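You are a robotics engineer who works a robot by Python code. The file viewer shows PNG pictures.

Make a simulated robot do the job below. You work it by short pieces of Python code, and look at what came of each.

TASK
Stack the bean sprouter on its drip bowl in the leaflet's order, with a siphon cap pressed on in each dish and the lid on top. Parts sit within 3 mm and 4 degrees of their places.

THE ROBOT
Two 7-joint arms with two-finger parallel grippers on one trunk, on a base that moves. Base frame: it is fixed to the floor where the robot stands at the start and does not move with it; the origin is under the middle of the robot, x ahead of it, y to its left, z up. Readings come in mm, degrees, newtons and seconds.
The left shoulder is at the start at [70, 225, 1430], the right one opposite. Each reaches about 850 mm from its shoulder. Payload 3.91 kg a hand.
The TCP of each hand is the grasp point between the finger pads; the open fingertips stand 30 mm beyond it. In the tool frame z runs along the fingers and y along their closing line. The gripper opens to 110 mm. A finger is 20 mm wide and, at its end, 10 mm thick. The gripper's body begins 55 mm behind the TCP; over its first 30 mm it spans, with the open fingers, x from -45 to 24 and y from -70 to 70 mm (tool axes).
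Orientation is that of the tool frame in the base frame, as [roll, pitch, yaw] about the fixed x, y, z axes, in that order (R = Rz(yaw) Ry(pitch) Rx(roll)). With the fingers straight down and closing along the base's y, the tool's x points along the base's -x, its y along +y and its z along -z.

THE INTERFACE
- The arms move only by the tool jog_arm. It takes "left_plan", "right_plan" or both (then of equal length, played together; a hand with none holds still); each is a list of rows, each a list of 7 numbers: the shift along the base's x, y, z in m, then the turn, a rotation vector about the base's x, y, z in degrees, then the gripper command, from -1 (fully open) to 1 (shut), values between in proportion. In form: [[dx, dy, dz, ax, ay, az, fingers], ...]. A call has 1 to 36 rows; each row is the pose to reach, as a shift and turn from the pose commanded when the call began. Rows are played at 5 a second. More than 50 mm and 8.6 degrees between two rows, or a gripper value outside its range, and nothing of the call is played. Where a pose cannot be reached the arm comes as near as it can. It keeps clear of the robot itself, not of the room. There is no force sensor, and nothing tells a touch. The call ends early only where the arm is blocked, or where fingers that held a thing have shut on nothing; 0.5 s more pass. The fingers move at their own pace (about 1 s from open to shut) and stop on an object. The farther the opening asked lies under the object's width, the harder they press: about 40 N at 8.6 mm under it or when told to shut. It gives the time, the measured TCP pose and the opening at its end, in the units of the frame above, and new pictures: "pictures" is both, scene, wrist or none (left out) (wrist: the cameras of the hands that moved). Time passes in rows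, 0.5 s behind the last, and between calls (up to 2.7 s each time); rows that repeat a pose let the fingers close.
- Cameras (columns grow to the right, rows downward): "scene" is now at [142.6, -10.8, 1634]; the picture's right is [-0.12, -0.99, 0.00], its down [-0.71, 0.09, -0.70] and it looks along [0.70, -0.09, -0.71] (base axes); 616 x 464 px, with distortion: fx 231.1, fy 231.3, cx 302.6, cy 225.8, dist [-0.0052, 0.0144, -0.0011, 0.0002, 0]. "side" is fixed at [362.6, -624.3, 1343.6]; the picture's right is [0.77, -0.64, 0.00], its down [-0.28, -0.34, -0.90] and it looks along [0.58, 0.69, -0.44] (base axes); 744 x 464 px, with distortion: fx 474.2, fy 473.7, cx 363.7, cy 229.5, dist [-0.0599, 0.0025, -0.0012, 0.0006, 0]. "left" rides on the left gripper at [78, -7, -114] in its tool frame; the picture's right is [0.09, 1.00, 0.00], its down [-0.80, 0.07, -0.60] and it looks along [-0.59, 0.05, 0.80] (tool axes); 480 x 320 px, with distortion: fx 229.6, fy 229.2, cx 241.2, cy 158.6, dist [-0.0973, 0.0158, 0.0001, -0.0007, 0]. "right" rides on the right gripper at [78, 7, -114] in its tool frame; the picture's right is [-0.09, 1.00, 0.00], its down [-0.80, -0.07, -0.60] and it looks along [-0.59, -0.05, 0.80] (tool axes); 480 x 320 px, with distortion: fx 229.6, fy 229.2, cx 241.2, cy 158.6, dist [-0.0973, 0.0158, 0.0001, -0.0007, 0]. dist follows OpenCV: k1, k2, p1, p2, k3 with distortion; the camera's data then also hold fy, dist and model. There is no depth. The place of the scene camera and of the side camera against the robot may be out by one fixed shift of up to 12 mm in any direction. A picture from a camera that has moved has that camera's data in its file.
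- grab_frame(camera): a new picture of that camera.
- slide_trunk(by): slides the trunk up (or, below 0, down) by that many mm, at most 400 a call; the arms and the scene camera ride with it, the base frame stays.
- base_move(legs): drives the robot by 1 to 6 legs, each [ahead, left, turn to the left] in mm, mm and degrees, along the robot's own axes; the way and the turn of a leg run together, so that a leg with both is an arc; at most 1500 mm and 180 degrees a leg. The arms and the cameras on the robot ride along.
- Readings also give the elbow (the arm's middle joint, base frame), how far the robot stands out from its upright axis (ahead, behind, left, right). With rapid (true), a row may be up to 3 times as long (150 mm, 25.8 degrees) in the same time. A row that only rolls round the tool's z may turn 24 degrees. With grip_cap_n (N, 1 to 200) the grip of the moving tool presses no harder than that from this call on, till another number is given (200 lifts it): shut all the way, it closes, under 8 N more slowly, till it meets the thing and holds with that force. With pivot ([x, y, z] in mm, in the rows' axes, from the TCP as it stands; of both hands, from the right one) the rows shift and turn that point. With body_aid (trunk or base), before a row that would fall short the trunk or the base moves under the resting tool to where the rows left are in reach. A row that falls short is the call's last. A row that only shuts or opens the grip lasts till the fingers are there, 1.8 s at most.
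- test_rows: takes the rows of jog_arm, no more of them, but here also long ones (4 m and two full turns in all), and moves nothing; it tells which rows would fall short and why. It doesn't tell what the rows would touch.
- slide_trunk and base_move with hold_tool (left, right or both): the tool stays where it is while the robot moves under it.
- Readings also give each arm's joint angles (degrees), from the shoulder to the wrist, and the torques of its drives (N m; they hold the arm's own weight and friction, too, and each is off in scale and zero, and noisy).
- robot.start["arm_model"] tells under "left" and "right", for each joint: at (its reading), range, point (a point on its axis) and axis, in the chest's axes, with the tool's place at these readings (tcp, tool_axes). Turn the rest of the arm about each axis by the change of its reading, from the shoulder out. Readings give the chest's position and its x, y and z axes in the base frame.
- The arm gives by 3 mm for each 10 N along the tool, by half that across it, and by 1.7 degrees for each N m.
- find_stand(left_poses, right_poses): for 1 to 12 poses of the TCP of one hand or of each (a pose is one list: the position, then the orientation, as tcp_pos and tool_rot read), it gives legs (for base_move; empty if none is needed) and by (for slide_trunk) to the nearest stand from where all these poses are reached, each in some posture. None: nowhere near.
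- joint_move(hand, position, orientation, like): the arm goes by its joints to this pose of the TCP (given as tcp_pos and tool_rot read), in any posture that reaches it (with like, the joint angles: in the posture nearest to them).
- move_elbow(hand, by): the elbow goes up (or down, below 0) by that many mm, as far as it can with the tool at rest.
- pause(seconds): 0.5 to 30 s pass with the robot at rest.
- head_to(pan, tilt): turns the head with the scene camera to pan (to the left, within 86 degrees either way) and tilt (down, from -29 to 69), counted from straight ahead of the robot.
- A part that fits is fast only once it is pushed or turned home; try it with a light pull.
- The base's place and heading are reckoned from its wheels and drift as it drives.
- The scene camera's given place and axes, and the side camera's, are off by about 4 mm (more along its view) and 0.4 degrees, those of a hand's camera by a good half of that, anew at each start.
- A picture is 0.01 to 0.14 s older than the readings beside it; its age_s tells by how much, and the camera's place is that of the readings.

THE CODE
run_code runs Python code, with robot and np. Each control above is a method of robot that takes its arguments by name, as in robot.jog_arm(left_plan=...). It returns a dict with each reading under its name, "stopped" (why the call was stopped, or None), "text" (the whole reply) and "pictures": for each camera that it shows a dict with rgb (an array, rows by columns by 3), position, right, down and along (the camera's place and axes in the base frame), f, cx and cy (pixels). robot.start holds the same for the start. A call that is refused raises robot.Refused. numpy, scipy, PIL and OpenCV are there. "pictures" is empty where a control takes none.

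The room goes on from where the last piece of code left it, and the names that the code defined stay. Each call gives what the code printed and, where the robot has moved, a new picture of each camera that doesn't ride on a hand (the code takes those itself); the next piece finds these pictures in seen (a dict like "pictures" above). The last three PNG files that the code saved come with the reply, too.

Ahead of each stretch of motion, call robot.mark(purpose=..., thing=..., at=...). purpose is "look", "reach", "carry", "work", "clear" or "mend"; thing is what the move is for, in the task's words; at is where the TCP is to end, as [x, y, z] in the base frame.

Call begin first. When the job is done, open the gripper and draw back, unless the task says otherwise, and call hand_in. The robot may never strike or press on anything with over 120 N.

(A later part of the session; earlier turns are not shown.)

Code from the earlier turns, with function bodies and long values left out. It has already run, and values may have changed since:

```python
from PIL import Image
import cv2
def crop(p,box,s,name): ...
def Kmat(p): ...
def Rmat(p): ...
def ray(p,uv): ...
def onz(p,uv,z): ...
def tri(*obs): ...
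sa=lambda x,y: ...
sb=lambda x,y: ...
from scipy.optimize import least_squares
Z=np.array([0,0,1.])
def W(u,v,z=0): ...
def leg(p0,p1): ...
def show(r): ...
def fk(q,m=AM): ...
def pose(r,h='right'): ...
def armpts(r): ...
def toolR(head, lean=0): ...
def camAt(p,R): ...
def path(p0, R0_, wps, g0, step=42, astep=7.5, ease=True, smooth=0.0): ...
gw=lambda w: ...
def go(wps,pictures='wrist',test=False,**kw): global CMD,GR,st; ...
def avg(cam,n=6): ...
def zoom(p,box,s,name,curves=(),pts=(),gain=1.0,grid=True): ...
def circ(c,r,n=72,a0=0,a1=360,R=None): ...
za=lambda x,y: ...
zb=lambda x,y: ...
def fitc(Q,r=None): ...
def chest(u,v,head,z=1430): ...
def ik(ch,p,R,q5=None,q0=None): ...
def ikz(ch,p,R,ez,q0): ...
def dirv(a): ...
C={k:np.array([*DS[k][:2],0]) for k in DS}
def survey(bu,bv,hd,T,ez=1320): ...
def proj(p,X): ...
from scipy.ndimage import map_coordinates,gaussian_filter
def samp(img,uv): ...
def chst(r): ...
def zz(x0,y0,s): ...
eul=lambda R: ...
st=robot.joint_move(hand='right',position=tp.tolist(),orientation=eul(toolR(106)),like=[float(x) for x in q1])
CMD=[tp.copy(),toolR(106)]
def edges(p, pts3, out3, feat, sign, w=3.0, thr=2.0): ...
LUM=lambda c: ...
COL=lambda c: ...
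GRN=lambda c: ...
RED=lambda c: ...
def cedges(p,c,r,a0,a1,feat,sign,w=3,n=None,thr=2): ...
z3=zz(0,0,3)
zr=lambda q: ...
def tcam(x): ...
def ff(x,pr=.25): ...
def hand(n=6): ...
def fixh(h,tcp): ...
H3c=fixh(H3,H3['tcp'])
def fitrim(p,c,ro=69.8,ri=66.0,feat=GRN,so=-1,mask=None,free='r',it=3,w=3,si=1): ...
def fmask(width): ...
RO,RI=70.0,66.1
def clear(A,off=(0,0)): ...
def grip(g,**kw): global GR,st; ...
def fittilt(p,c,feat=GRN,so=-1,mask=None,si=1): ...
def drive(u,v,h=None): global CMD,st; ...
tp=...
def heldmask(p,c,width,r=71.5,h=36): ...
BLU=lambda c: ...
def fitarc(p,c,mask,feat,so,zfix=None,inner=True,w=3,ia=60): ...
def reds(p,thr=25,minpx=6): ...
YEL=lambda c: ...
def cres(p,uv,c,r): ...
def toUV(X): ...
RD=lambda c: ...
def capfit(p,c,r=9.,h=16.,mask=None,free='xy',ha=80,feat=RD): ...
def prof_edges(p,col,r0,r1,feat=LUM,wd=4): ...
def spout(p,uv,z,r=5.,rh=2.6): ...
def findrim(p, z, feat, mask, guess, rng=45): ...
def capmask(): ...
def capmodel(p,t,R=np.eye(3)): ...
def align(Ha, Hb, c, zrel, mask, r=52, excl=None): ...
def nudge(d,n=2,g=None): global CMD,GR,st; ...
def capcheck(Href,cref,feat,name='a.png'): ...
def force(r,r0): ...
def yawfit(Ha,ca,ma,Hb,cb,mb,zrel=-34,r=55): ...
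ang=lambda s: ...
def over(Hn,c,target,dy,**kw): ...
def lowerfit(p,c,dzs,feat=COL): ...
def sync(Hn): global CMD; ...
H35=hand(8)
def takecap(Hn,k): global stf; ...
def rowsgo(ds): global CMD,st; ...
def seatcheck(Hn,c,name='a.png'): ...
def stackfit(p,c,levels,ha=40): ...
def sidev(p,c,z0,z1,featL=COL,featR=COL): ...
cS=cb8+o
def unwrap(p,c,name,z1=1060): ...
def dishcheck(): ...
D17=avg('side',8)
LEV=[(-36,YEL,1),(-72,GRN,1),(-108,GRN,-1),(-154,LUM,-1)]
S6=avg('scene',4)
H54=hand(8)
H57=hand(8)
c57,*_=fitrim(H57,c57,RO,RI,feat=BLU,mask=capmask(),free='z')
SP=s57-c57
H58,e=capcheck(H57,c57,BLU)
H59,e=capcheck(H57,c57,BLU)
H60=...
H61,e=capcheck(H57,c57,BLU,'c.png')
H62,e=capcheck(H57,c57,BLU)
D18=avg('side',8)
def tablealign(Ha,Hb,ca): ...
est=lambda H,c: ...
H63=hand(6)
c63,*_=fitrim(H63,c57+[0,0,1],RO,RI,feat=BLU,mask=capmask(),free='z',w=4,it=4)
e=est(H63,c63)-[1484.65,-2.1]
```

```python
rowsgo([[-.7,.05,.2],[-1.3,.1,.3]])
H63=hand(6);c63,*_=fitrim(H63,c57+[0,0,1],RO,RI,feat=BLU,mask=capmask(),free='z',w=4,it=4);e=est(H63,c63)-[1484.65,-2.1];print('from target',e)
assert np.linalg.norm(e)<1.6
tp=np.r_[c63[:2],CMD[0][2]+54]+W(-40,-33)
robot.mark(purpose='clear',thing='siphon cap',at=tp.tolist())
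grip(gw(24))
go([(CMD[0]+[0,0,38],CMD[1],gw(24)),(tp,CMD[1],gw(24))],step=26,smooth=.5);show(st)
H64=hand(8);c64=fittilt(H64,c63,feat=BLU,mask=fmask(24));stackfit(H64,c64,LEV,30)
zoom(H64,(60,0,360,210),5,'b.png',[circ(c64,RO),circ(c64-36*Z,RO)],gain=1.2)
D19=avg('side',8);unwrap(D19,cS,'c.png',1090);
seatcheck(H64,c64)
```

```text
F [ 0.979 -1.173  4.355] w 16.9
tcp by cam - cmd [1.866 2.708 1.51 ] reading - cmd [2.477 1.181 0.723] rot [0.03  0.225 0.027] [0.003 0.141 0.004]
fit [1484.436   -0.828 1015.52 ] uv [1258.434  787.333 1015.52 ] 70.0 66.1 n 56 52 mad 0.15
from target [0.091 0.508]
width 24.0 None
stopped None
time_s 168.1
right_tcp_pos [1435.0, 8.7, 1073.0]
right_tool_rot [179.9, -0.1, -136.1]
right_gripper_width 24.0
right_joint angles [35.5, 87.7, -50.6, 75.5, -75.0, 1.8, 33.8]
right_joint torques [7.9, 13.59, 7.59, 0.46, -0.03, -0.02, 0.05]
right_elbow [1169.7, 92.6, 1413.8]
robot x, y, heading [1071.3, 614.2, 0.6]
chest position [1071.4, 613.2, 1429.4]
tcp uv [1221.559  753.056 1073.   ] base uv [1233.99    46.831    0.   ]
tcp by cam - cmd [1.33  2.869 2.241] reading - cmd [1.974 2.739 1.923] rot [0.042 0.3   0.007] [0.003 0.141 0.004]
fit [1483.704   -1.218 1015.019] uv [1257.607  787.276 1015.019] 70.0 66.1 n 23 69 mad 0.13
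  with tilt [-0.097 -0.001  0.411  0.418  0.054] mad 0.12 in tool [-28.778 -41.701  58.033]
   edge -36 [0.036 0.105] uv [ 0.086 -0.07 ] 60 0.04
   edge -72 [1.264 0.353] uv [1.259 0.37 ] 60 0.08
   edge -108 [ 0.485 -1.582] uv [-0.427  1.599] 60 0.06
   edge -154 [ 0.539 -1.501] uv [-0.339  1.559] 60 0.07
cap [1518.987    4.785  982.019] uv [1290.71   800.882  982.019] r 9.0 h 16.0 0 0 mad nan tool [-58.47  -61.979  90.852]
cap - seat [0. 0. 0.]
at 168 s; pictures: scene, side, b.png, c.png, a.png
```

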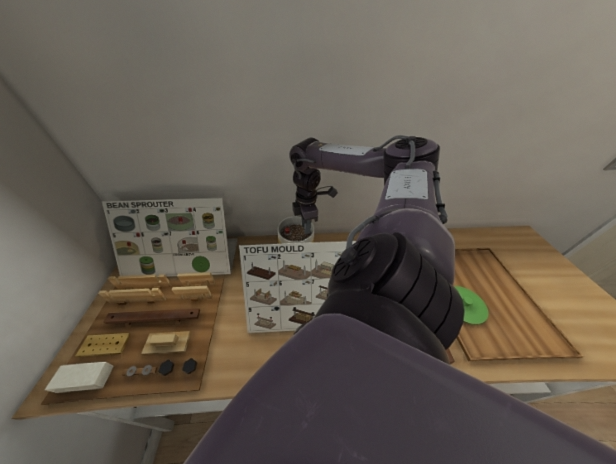

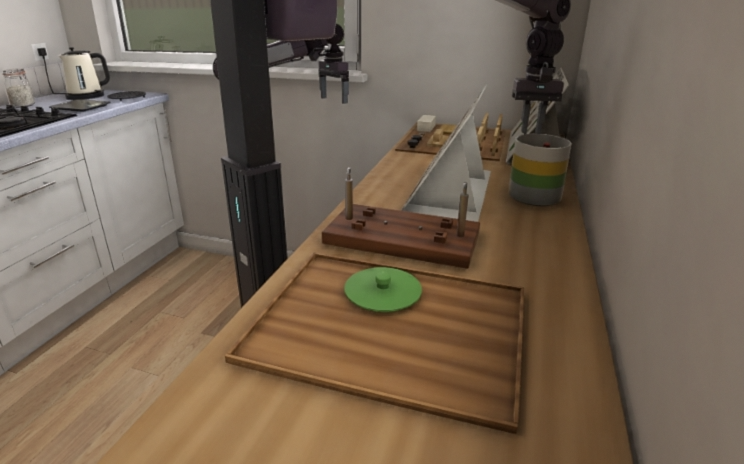

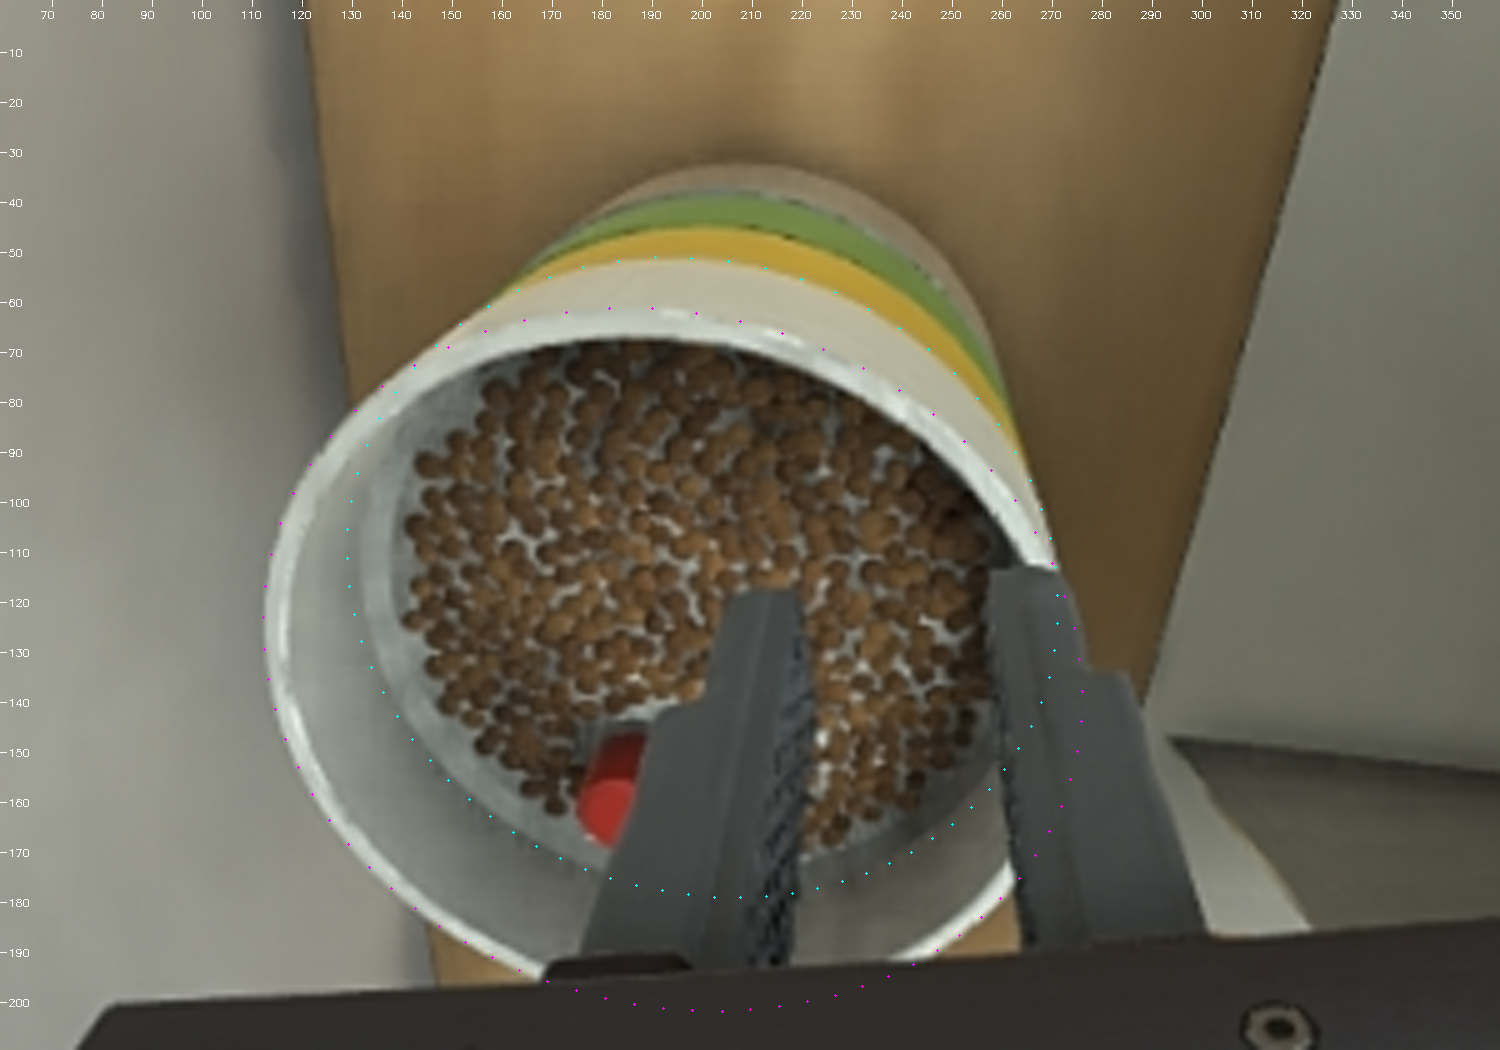

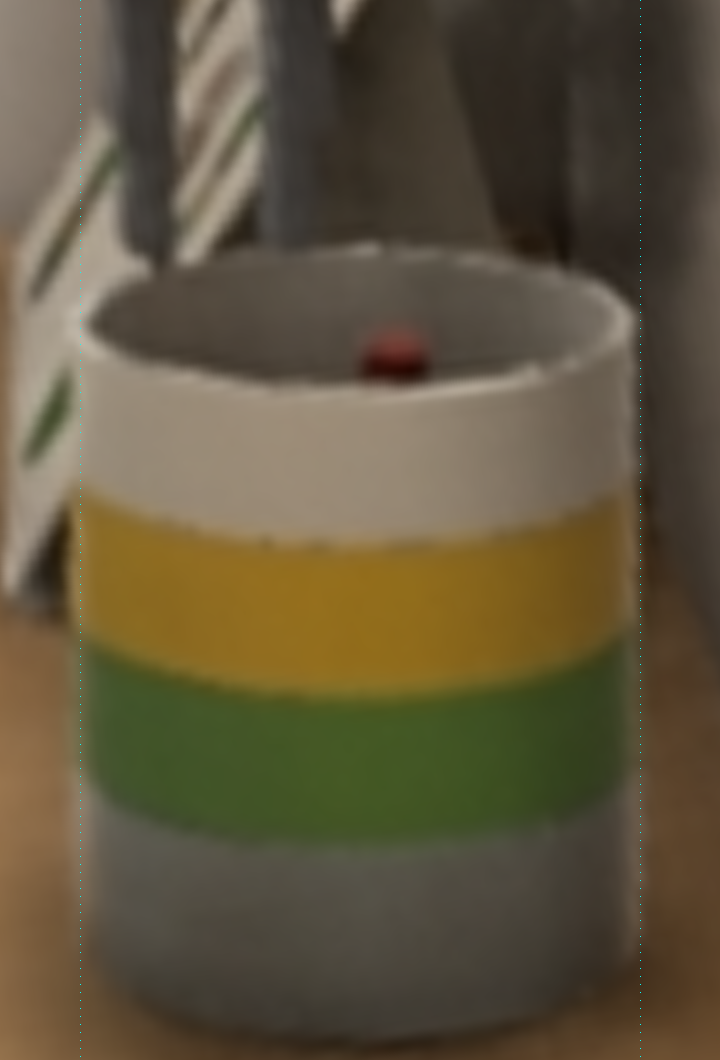

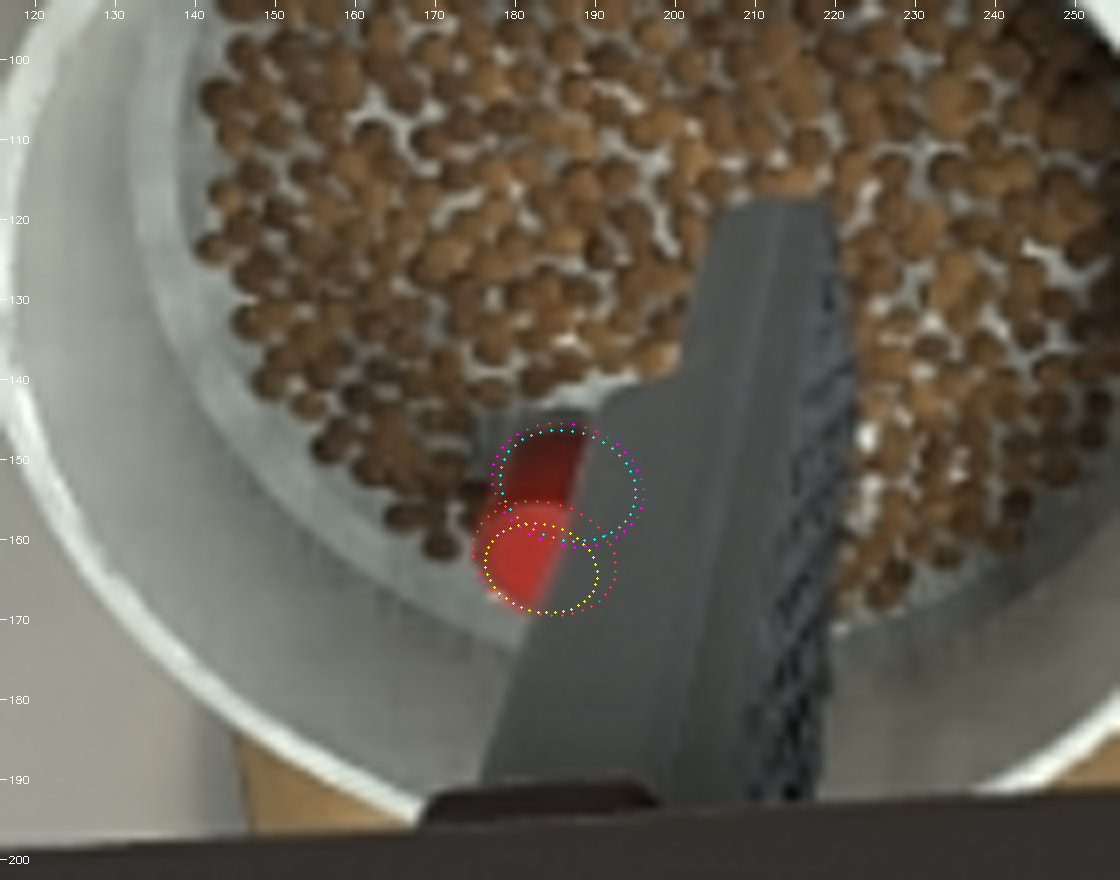

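```python
def lidfit(p,c,r,mask=None,free='r',arc=(-100,100),feat=GRN,w0=4):
    c=np.array(c,float)
    for w in(w0,3,2,2):
        d=p['position']-c;ac=np.degrees(np.arctan2(d[1],d[0]))+180
        e=cedges(p,c,r,ac+arc[0],ac+arc[1],feat,-1,w,n=150)
        if mask is not None: e=e[mask(e)]
        f=least_squares(lambda x:cres(p,e,c+[x[0],x[1],x[2]*(free=='z')],r+x[2]*(free=='r')),np.zeros(3),loss='cauchy',f_scale=.3)
        c=c+[*f.x[:2],f.x[2]*(free=='z')];r+=f.x[2]*(free=='r')
    print('lid',c,toUV(c),round(r,2),len(e),np.median(np.abs(f.fun)).round(2));return c,r
res={}
for n,Hh,pts,m in(('H3',H3c,[(67,350),(160,260),(300,310),(150,480),(270,537)],fmask(110)),('H35',H35,[(520,190),(300,418),(5,255),(460,5),(450,365)],fmask(34)),('H54',H54,[(80,440),(230,318),(400,385),(510,510),(180,590)],fmask(34))):
    for z in(872,876):
        x,e=fitc(onz(Hh,z3(pts),z));res[n,z]=lidfit(Hh,[*x[:2],z],x[2],m,arc=(-130,130))
for z in(868,872): res['D',z]=lidfit(D19,C['lid']+z*Z-W(10,0),71,arc=(-90,90))
c_,r_=res['H35',872]
def lidmodel(c,r): return [circ(c,r),circ(c+24*Z,14,40),circ(c+12*Z,14,40),circ(c+2*Z,11,40)]
zoom(H35,(0,0,190,150),7,'a.png',lidmodel(c_,r_))
c_,r_=res['H3',872];zoom(H3c,(10,75,140,190),8,'b.png',lidmodel(c_,r_))
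c_,r_=lidfit(D19,C['lid']+869.7*Z-W(10,0),71,arc=(-90,90));zoom(D19,(335,255,435,320),12,'c.png',lidmodel(c_,r_),gain=1.3)
```

```text
lid [861.183 -89.096 872.   ] [683.111 531.915 872.   ] 70.7 96 0.08
lid [858.208 -92.133 876.   ] [678.979 532.914 876.   ] 69.55 96 0.08
lid [845.545 -83.707 872.   ] [672.705 519.058 872.   ] 70.34 74 0.05
lid [842.704 -83.044 876.   ] [670.647 516.99  876.   ] 68.62 74 0.05
lid [854.331 -85.411 872.   ] [679.253 525.159 872.   ] 71.39 67 0.06
lid [849.691 -85.113 876.   ] [675.476 522.448 876.   ] 69.65 67 0.06
lid [857.645 -87.082 868.   ] [681.178 528.333 868.   ] 69.75 150 0.17
lid [853.482 -91.6   872.   ] [675.253 529.958 872.   ] 69.16 150 0.17
lid [855.876 -89.002 869.7  ] [678.66  529.023 869.7  ] 69.5 150 0.17
at 168 s; pictures: a.png, b.png, c.png
```

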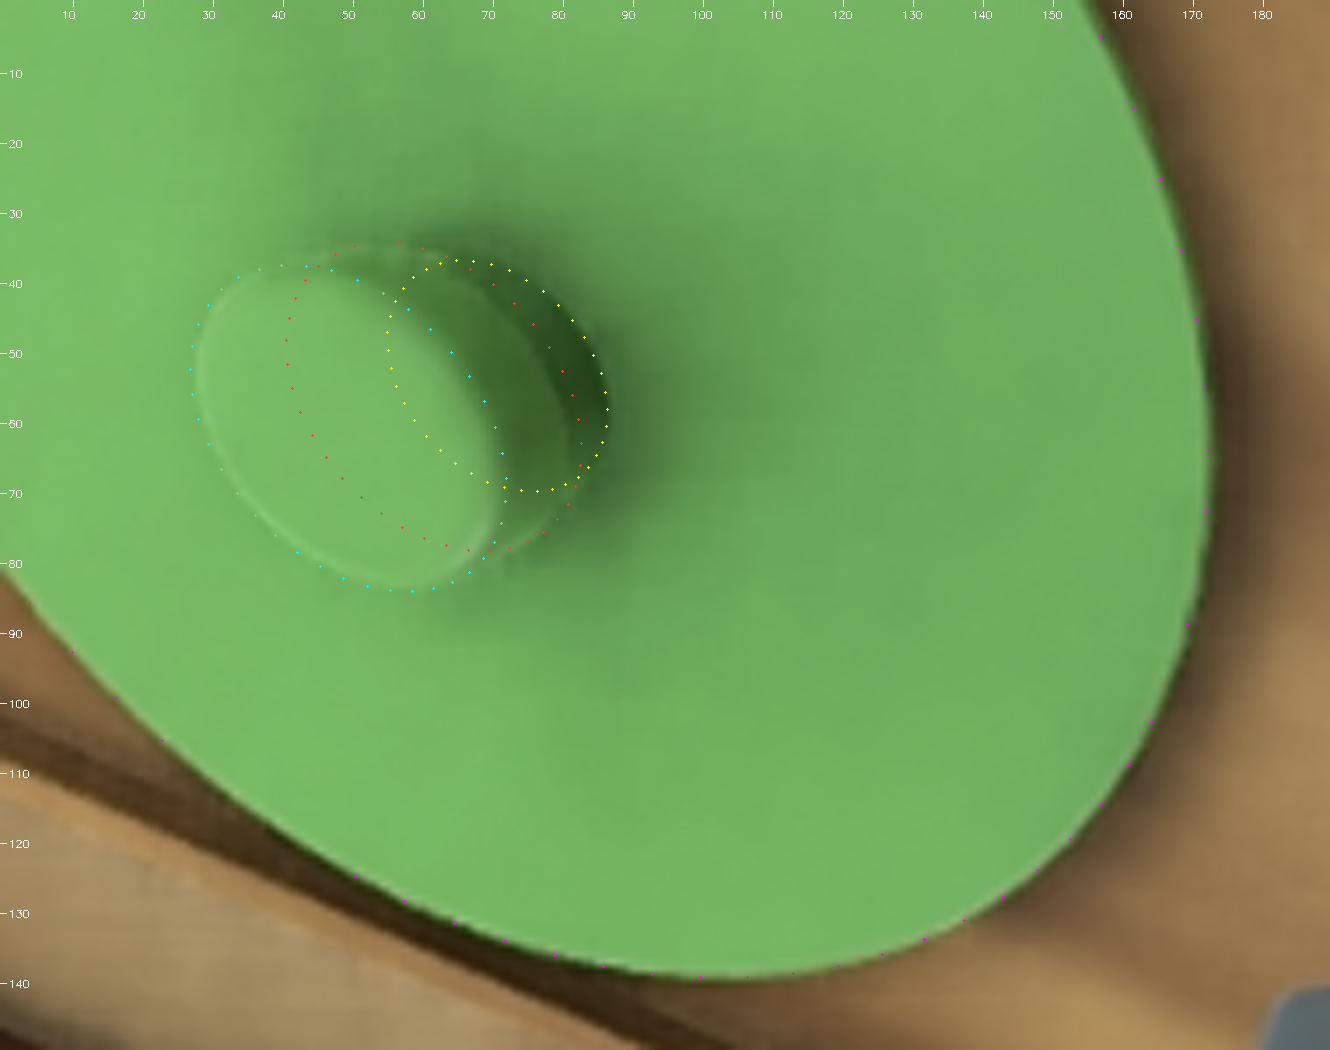

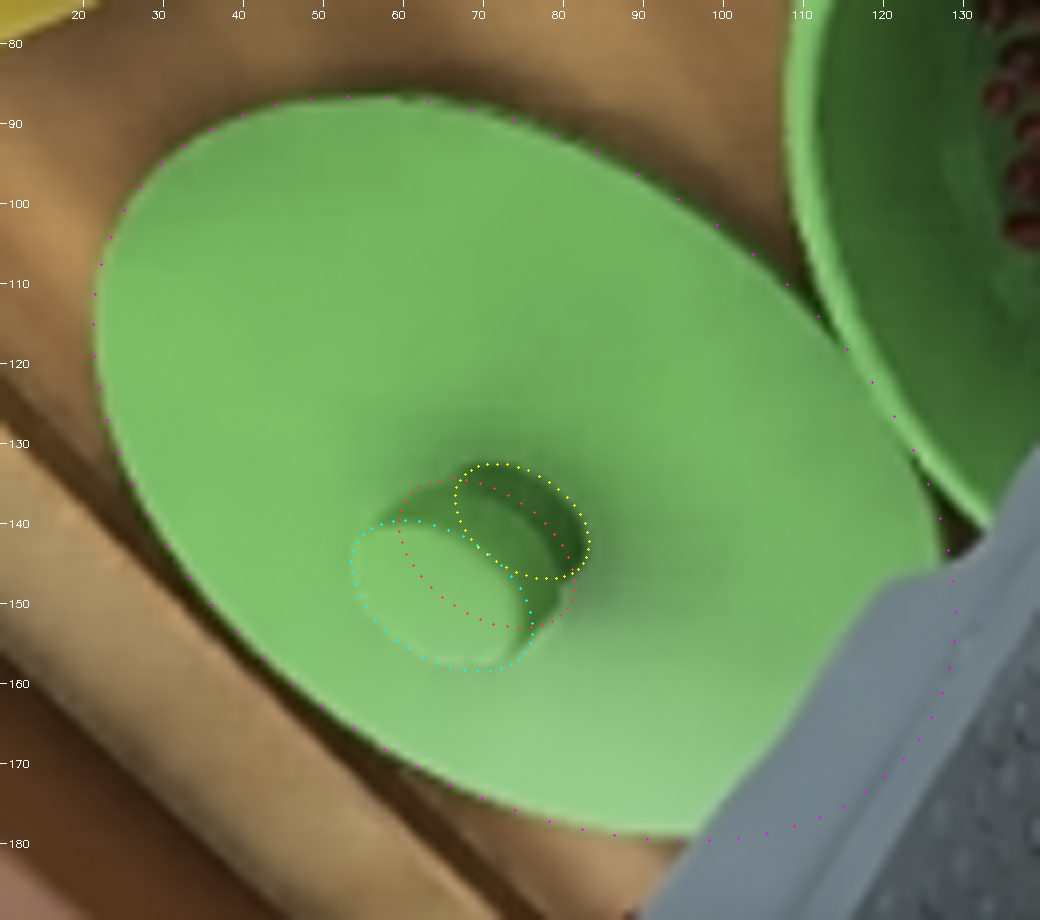

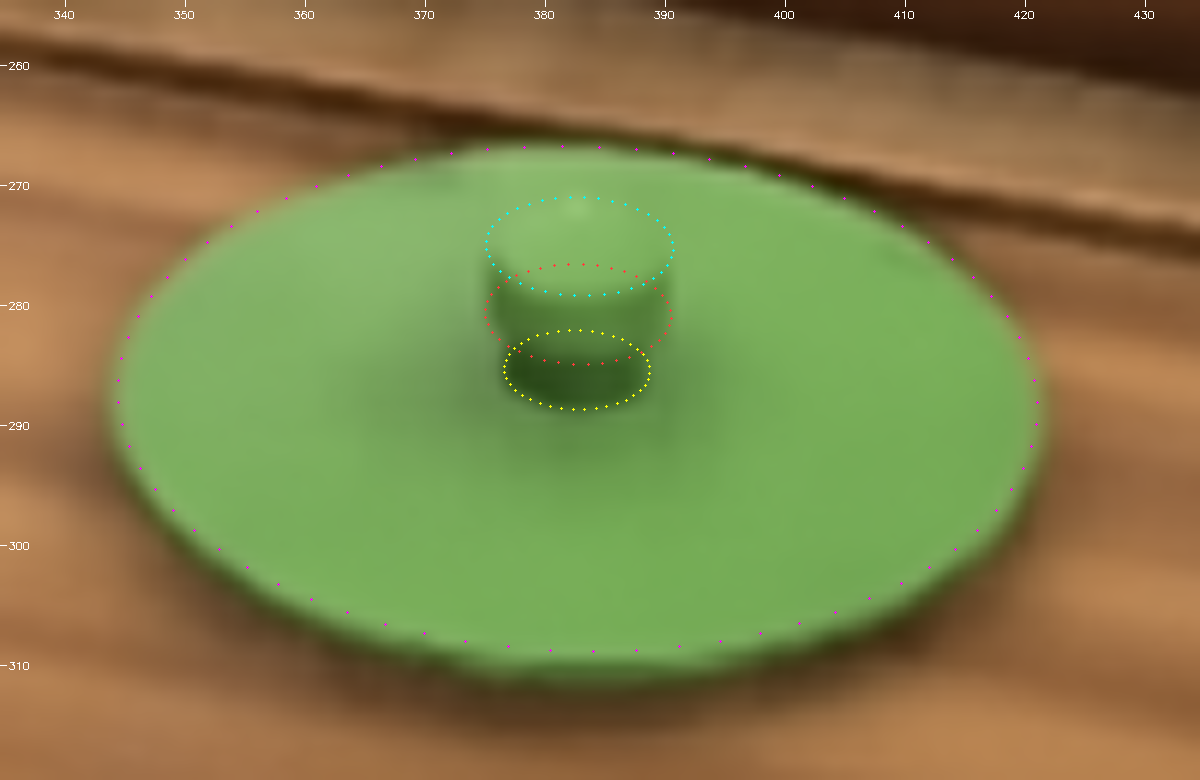

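```python
robot.mark(purpose='reach',thing='lid',at=W(678,524,911).tolist())
drive(520,42)
H65=hand(6);sync(H65)
S7=avg('scene',4)
def lidS(S):
    m=((GRN(S['rgbf'])>25)).astype(np.uint8);n,l,s,c=cv2.connectedComponentsWithStats(m);i=1+np.argmax(s[1:,4]);return onz(S,c[i],875)
offS=res['H54',872][0]/2+res['H54',876][0]/2-lidS(S6);cl=lidS(S7)+offS;print(offS,toUV(cl))
assert np.linalg.norm(toUV(cl)[:2]-[678,524])<70
go([(np.r_[cl[:2],948],toolR(45),gw(48))]);show(st)
H66=hand(8);cl=findrim(H66,874,GRN,fmask(48),cl,15);cl,_=lidfit(H66,cl,70,fmask(48),free='z',arc=(-160,160));print('in tool',H66['Rt'].T@(cl-H66['pt']))
zoom(H66,(100,0,380,200),5,'a.png',lidmodel(cl,70))
```

```text
stopped None
time_s 172.6
right_tcp_pos [824.2, -360.5, 1073.0]
right_tool_rot [179.7, -0.2, -136.0]
right_gripper_width 24.0
right_joint angles [35.5, 87.5, -50.6, 75.4, -75.3, 1.6, 33.8]
right_joint torques [8.7, 12.73, 7.98, -0.59, -0.21, -0.17, -0.03]
right_elbow [563.2, -277.5, 1414.7]
robot x, y, heading [460.1, 253.0, 0.4]
chest position [462.9, 244.0, 1428.2]
tcp uv [ 507.925  742.481 1073.   ] base uv [524.257  29.26    0.   ]
cmd-meas [ 0.567 -2.596 -1.923]
tcp by cam - cmd [-0.584  3.098  3.419] reading - cmd [-0.567  2.596  1.923] rot [0.118 0.478 0.005] [0.077 0.352 0.08 ]
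[-5.334  2.22  -1.   ] [669.295 512.743 874.   ]
stopped None
time_s 175.6
right_tcp_pos [841.2, -81.1, 946.4]
right_tool_rot [179.9, -0.5, -134.9]
right_gripper_width 47.7
right_joint angles [29.6, 63.3, -56.6, 98.2, -69.8, -26.2, 67.8]
right_joint torques [10.79, 7.15, 7.09, 3.15, -0.08, -0.01, -0.03]
right_elbow [617.4, -236.9, 1302.4]
robot x, y, heading [460.1, 253.0, 0.4]
chest position [464.3, 245.9, 1428.7]
tcp uv [670.402 514.545 946.4  ] base uv [524.257  29.26    0.   ]
tcp by cam - cmd [ 0.595 -0.331 -0.295] reading - cmd [ 1.893 -0.942 -1.6  ] rot [-0.2    0.5    0.005] [-0.283  0.424  0.1  ]
lid [841.561 -81.702 873.829] [670.388 515.246 873.829] 70.0 109 0.07
in tool [-0.954 -2.303 73.863]
at 176 s; pictures: scene, side, a.png
```

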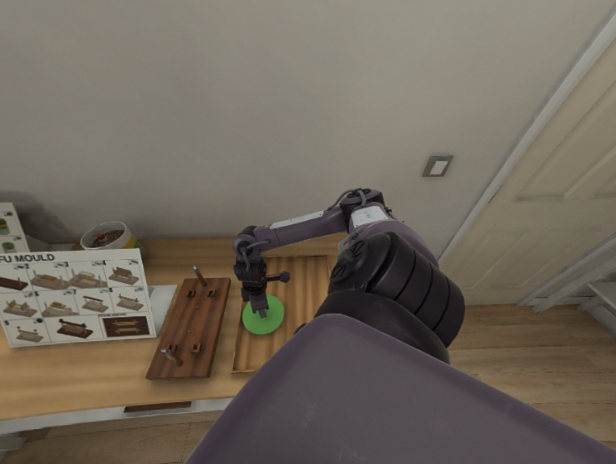

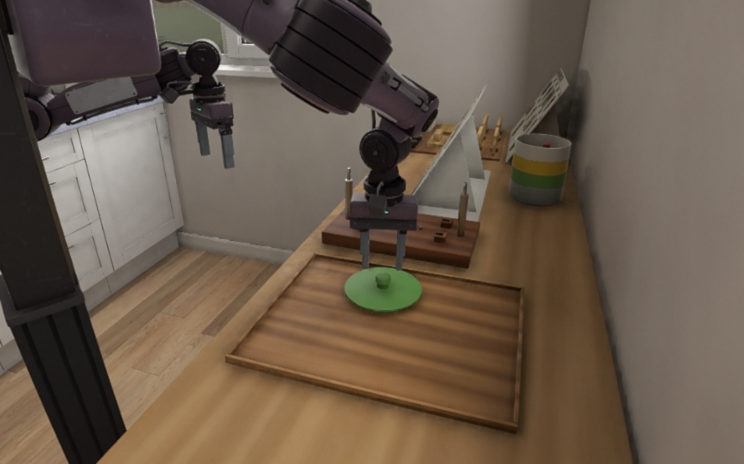

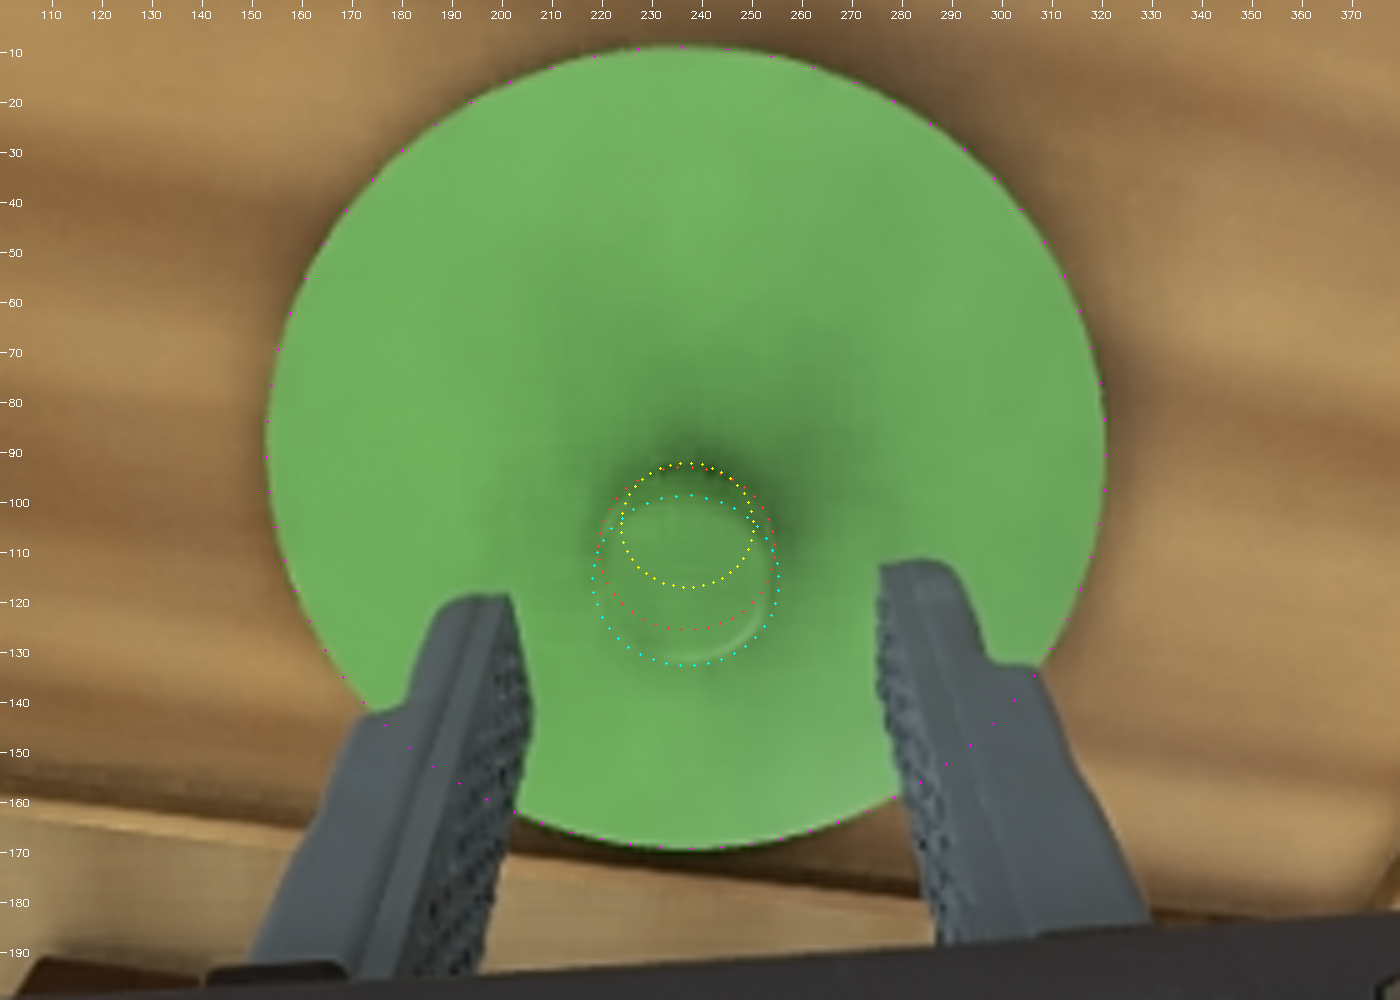

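```python
LT=np.array([0,0,37.]);stf=st
d=cl-(H66['pt']+H66['Rt']@LT)
go([(CMD[0]+d*[.8,.8,1],CMD[1],gw(44))],step=17);print('F',force(st,stf))
H67=hand(6);c67,_=lidfit(H67,cl,70,fmask(44),free='z',arc=(-160,160));e=H67['Rt'].T@(c67-H67['pt'])-LT;print(e)
assert np.abs(e).max()<3
grip(1.);assert 24<st['right_gripper_width']<30
robot.mark(purpose='carry',thing='lid',at=W(1257,790,1057).tolist())
go([(CMD[0]+W(0,8,40),toolR(45),1.),(W(611,746,1085),toolR(45),1.)],step=38,smooth=.8);show(st)
H68=hand(8);c68=findrim(H68,H68['pt'][2]-37,GRN,fmask(28),H68['pt'],9);c68,_=lidfit(H68,c68,70,fmask(28),free='z',arc=(-160,160));print('in tool',H68['Rt'].T@(c68-H68['pt']));print('clear at B',clear(armpts(st)+[680,0,0]))
zoom(H68,(100,0,380,200),5,'a.png',lidmodel(c68,70))
D20=avg('side',8);cs,_=lidfit(D20,c68+W(6,12,-3),70,free='z',arc=(-180,180),w0=6);u0=proj(D20,cs).astype(int)
zoom(D20,(u0[0]-70,u0[1]-50,u0[0]+70,u0[1]+40),10,'b.png',[circ(cs,70),circ(cs-4*Z,70)],gain=1.3)
```

```text
F [-0.096  0.149  0.053]
tcp by cam - cmd [ 0.042 -1.109 -2.592] reading - cmd [ 0.408 -2.275 -1.322] rot [-0.103  0.558  0.065] [-0.213  0.495  0.099]
lid [841.703 -81.39  871.048] [670.674 515.057 871.048] 70.0 83 0.05
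[-1.375 -0.23   0.472]
width 25.1 None
stopped None
time_s 180.8
right_tcp_pos [914.2, -309.6, 1083.3]
right_tool_rot [179.5, -0.4, -135.0]
right_gripper_width 25.1
right_joint angles [62.2, 72.1, -66.9, 65.3, -83.9, -6.2, 36.5]
right_joint torques [13.4, 6.67, 8.23, 0.84, -0.2, -0.21, -0.06]
right_elbow [634.7, -255.1, 1387.4]
robot x, y, heading [460.1, 253.0, 0.4]
chest position [464.9, 244.0, 1429.0]
tcp uv [ 611.223  747.008 1083.3  ] base uv [524.257  29.26    0.   ]
tcp by cam - cmd [ 1.001  0.087 -2.537] reading - cmd [ 0.723 -0.737 -1.7  ] rot [0.044 0.652 0.029] [ 0.071  0.636 -0.002]
lid [ 914.952 -308.01  1044.489] [ 612.703  746.058 1044.489] 70.0 94 0.05
in tool [-1.162 -0.12  37.966]
clear at B 121.20011983204694
lid [ 920.877 -319.709 1043.952] [ 611.528  759.119 1043.952] 70.0 142 0.38
at 181 s; pictures: scene, side, a.png, b.png
```

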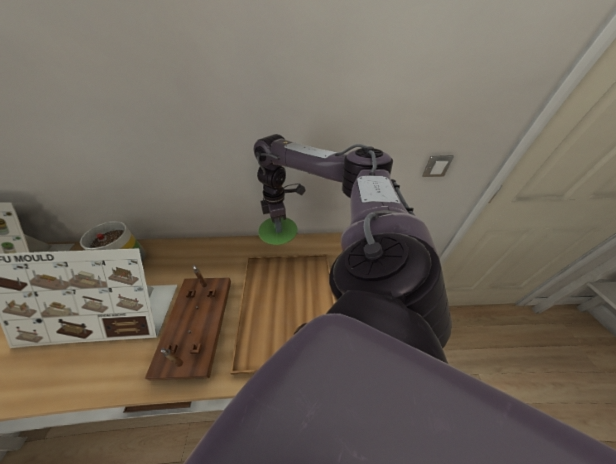

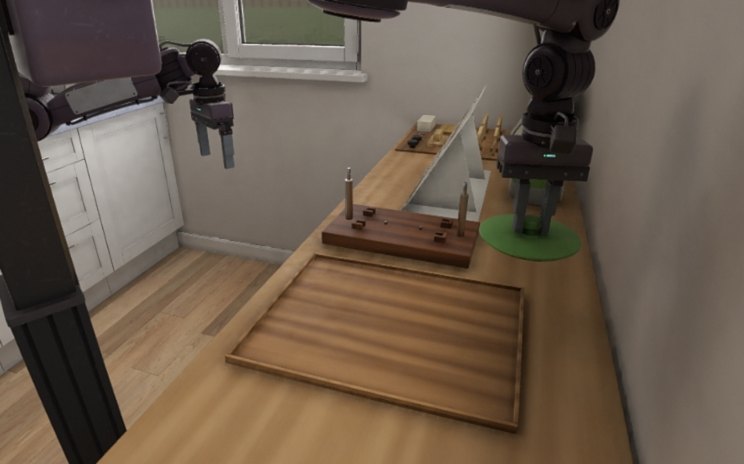

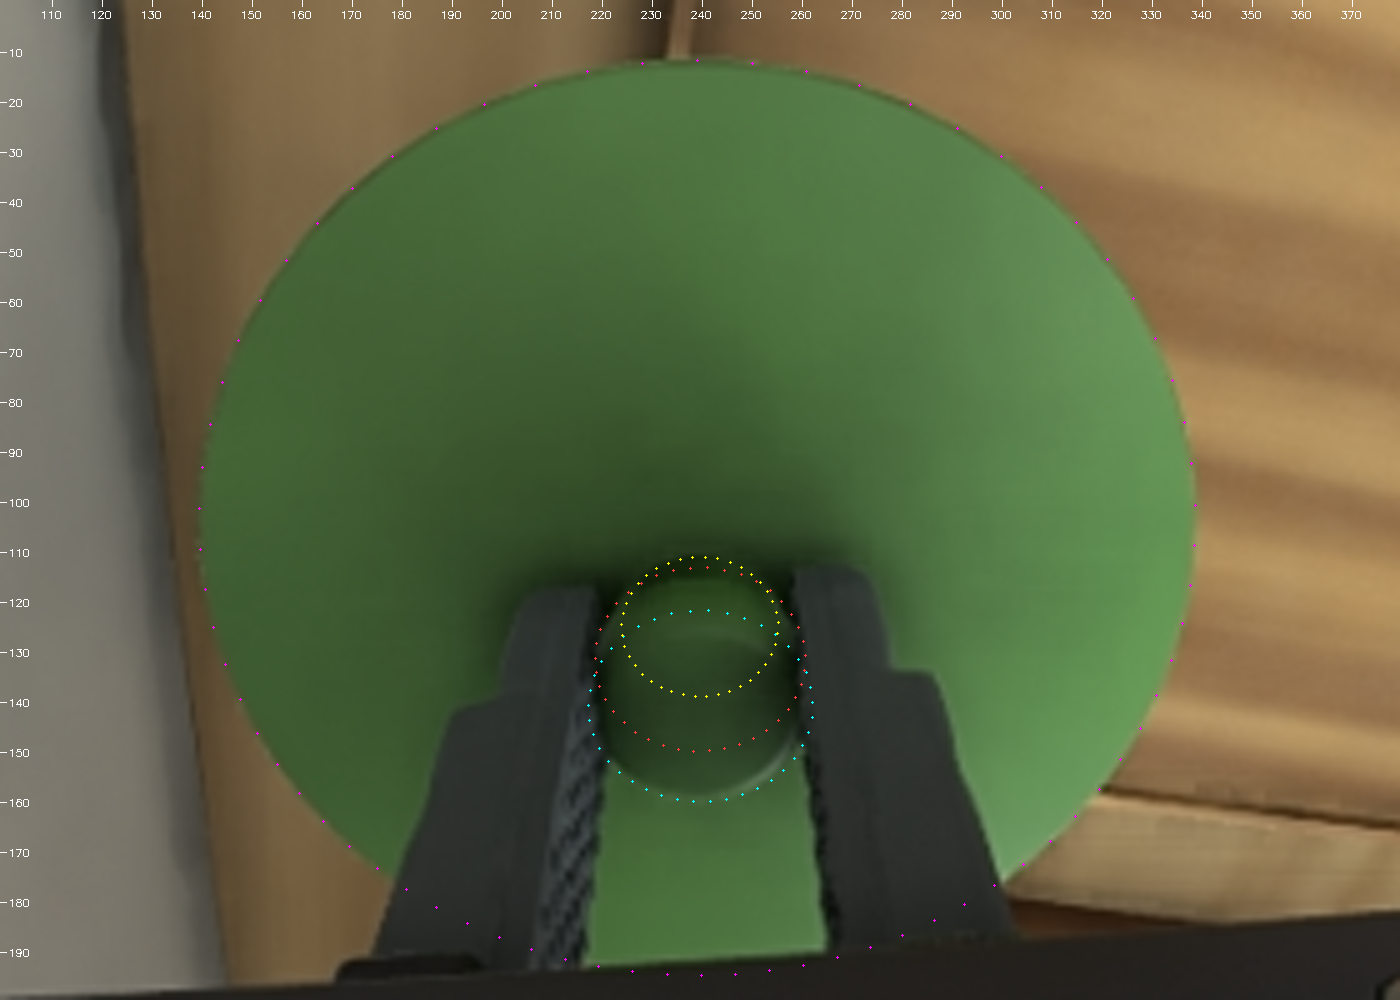

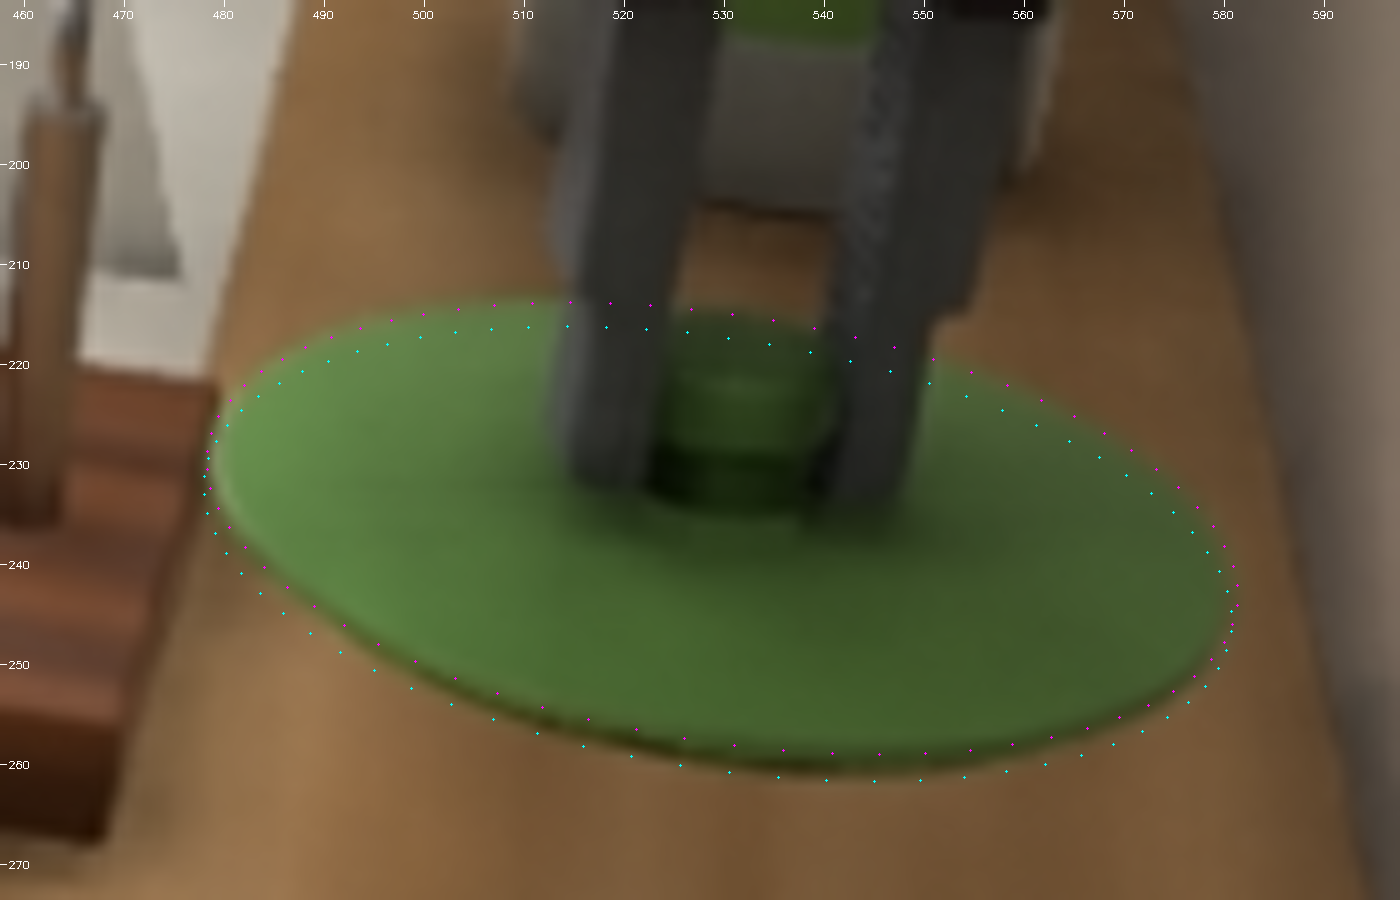

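```python
LT=H68['Rt'].T@(c68-H68['pt'])
drive(1198,36);print('clear',clear(armpts(st)))
H69=hand(8);sync(H69);c69,_=lidfit(H69,H69['pt']+H69['Rt']@LT,70,fmask(28),free='z',arc=(-160,160))
m=heldmask(H69,c69,28,r=70.5,h=3)
cb=findrim(H69,1015.3,LUM,m,W(1257,785),45);cb69,E=fitarc(H69,cb,m,LUM,-1,inner=False);cb69z,E=fitarc(H69,cb,m,LUM,-1,inner=False,zfix=1015.3+(H69['pt'][2]-H69['tcp'][0][2])/2)
print('stack - lid',cb69-c69,toUV(cb69-c69),cb69z-c69)
zoom(H69,(60,0,360,200),5,'a.png',[circ(c69,70),circ(cb69z,RO),circ(cb69z,RI)],pts=E[::5],gain=1.2)
D21=avg('side',8);unwrap(D21,cS,'b.png',1090);
```

```text
stopped None
time_s 185.3
right_tcp_pos [1496.4, 50.5, 1082.8]
right_tool_rot [179.4, -0.5, -134.1]
right_gripper_width 25.1
right_joint angles [62.2, 72.1, -66.8, 65.3, -83.9, -6.2, 36.5]
right_joint torques [12.18, 7.21, 8.21, 1.27, -0.03, -0.01, -0.03]
right_elbow [1218.1, 98.5, 1385.5]
robot x, y, heading [1034.6, 596.1, 1.5]
chest position [1037.8, 596.9, 1428.9]
tcp uv [1295.78   750.145 1082.8  ] base uv [1193.275   42.733    0.   ]
cmd-meas [-2.056  0.097  2.2  ]
clear 124.38937905178258
tcp by cam - cmd [ 1.876  0.378 -0.34 ] reading - cmd [ 2.056 -0.097 -2.2  ] rot [-0.017  0.61   0.038] [0.059 0.779 0.067]
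lid [1496.66   51.67 1046.75] [1296.621  749.29  1046.75 ] 70.0 94 0.07
arc fit [1486.144    0.118 1016.846] uv [1260.384  787.436 1016.846] 56 0 mad 0.09
arc fit [1486.326   -0.121 1016.29 ] uv [1260.412  787.735 1016.29 ] 56 0 mad 0.15
stack - lid [-10.516 -51.552 -29.905] [-36.236  38.146 -29.905] [-10.334 -51.791 -30.461]
at 185 s; pictures: scene, side, a.png, b.png
```

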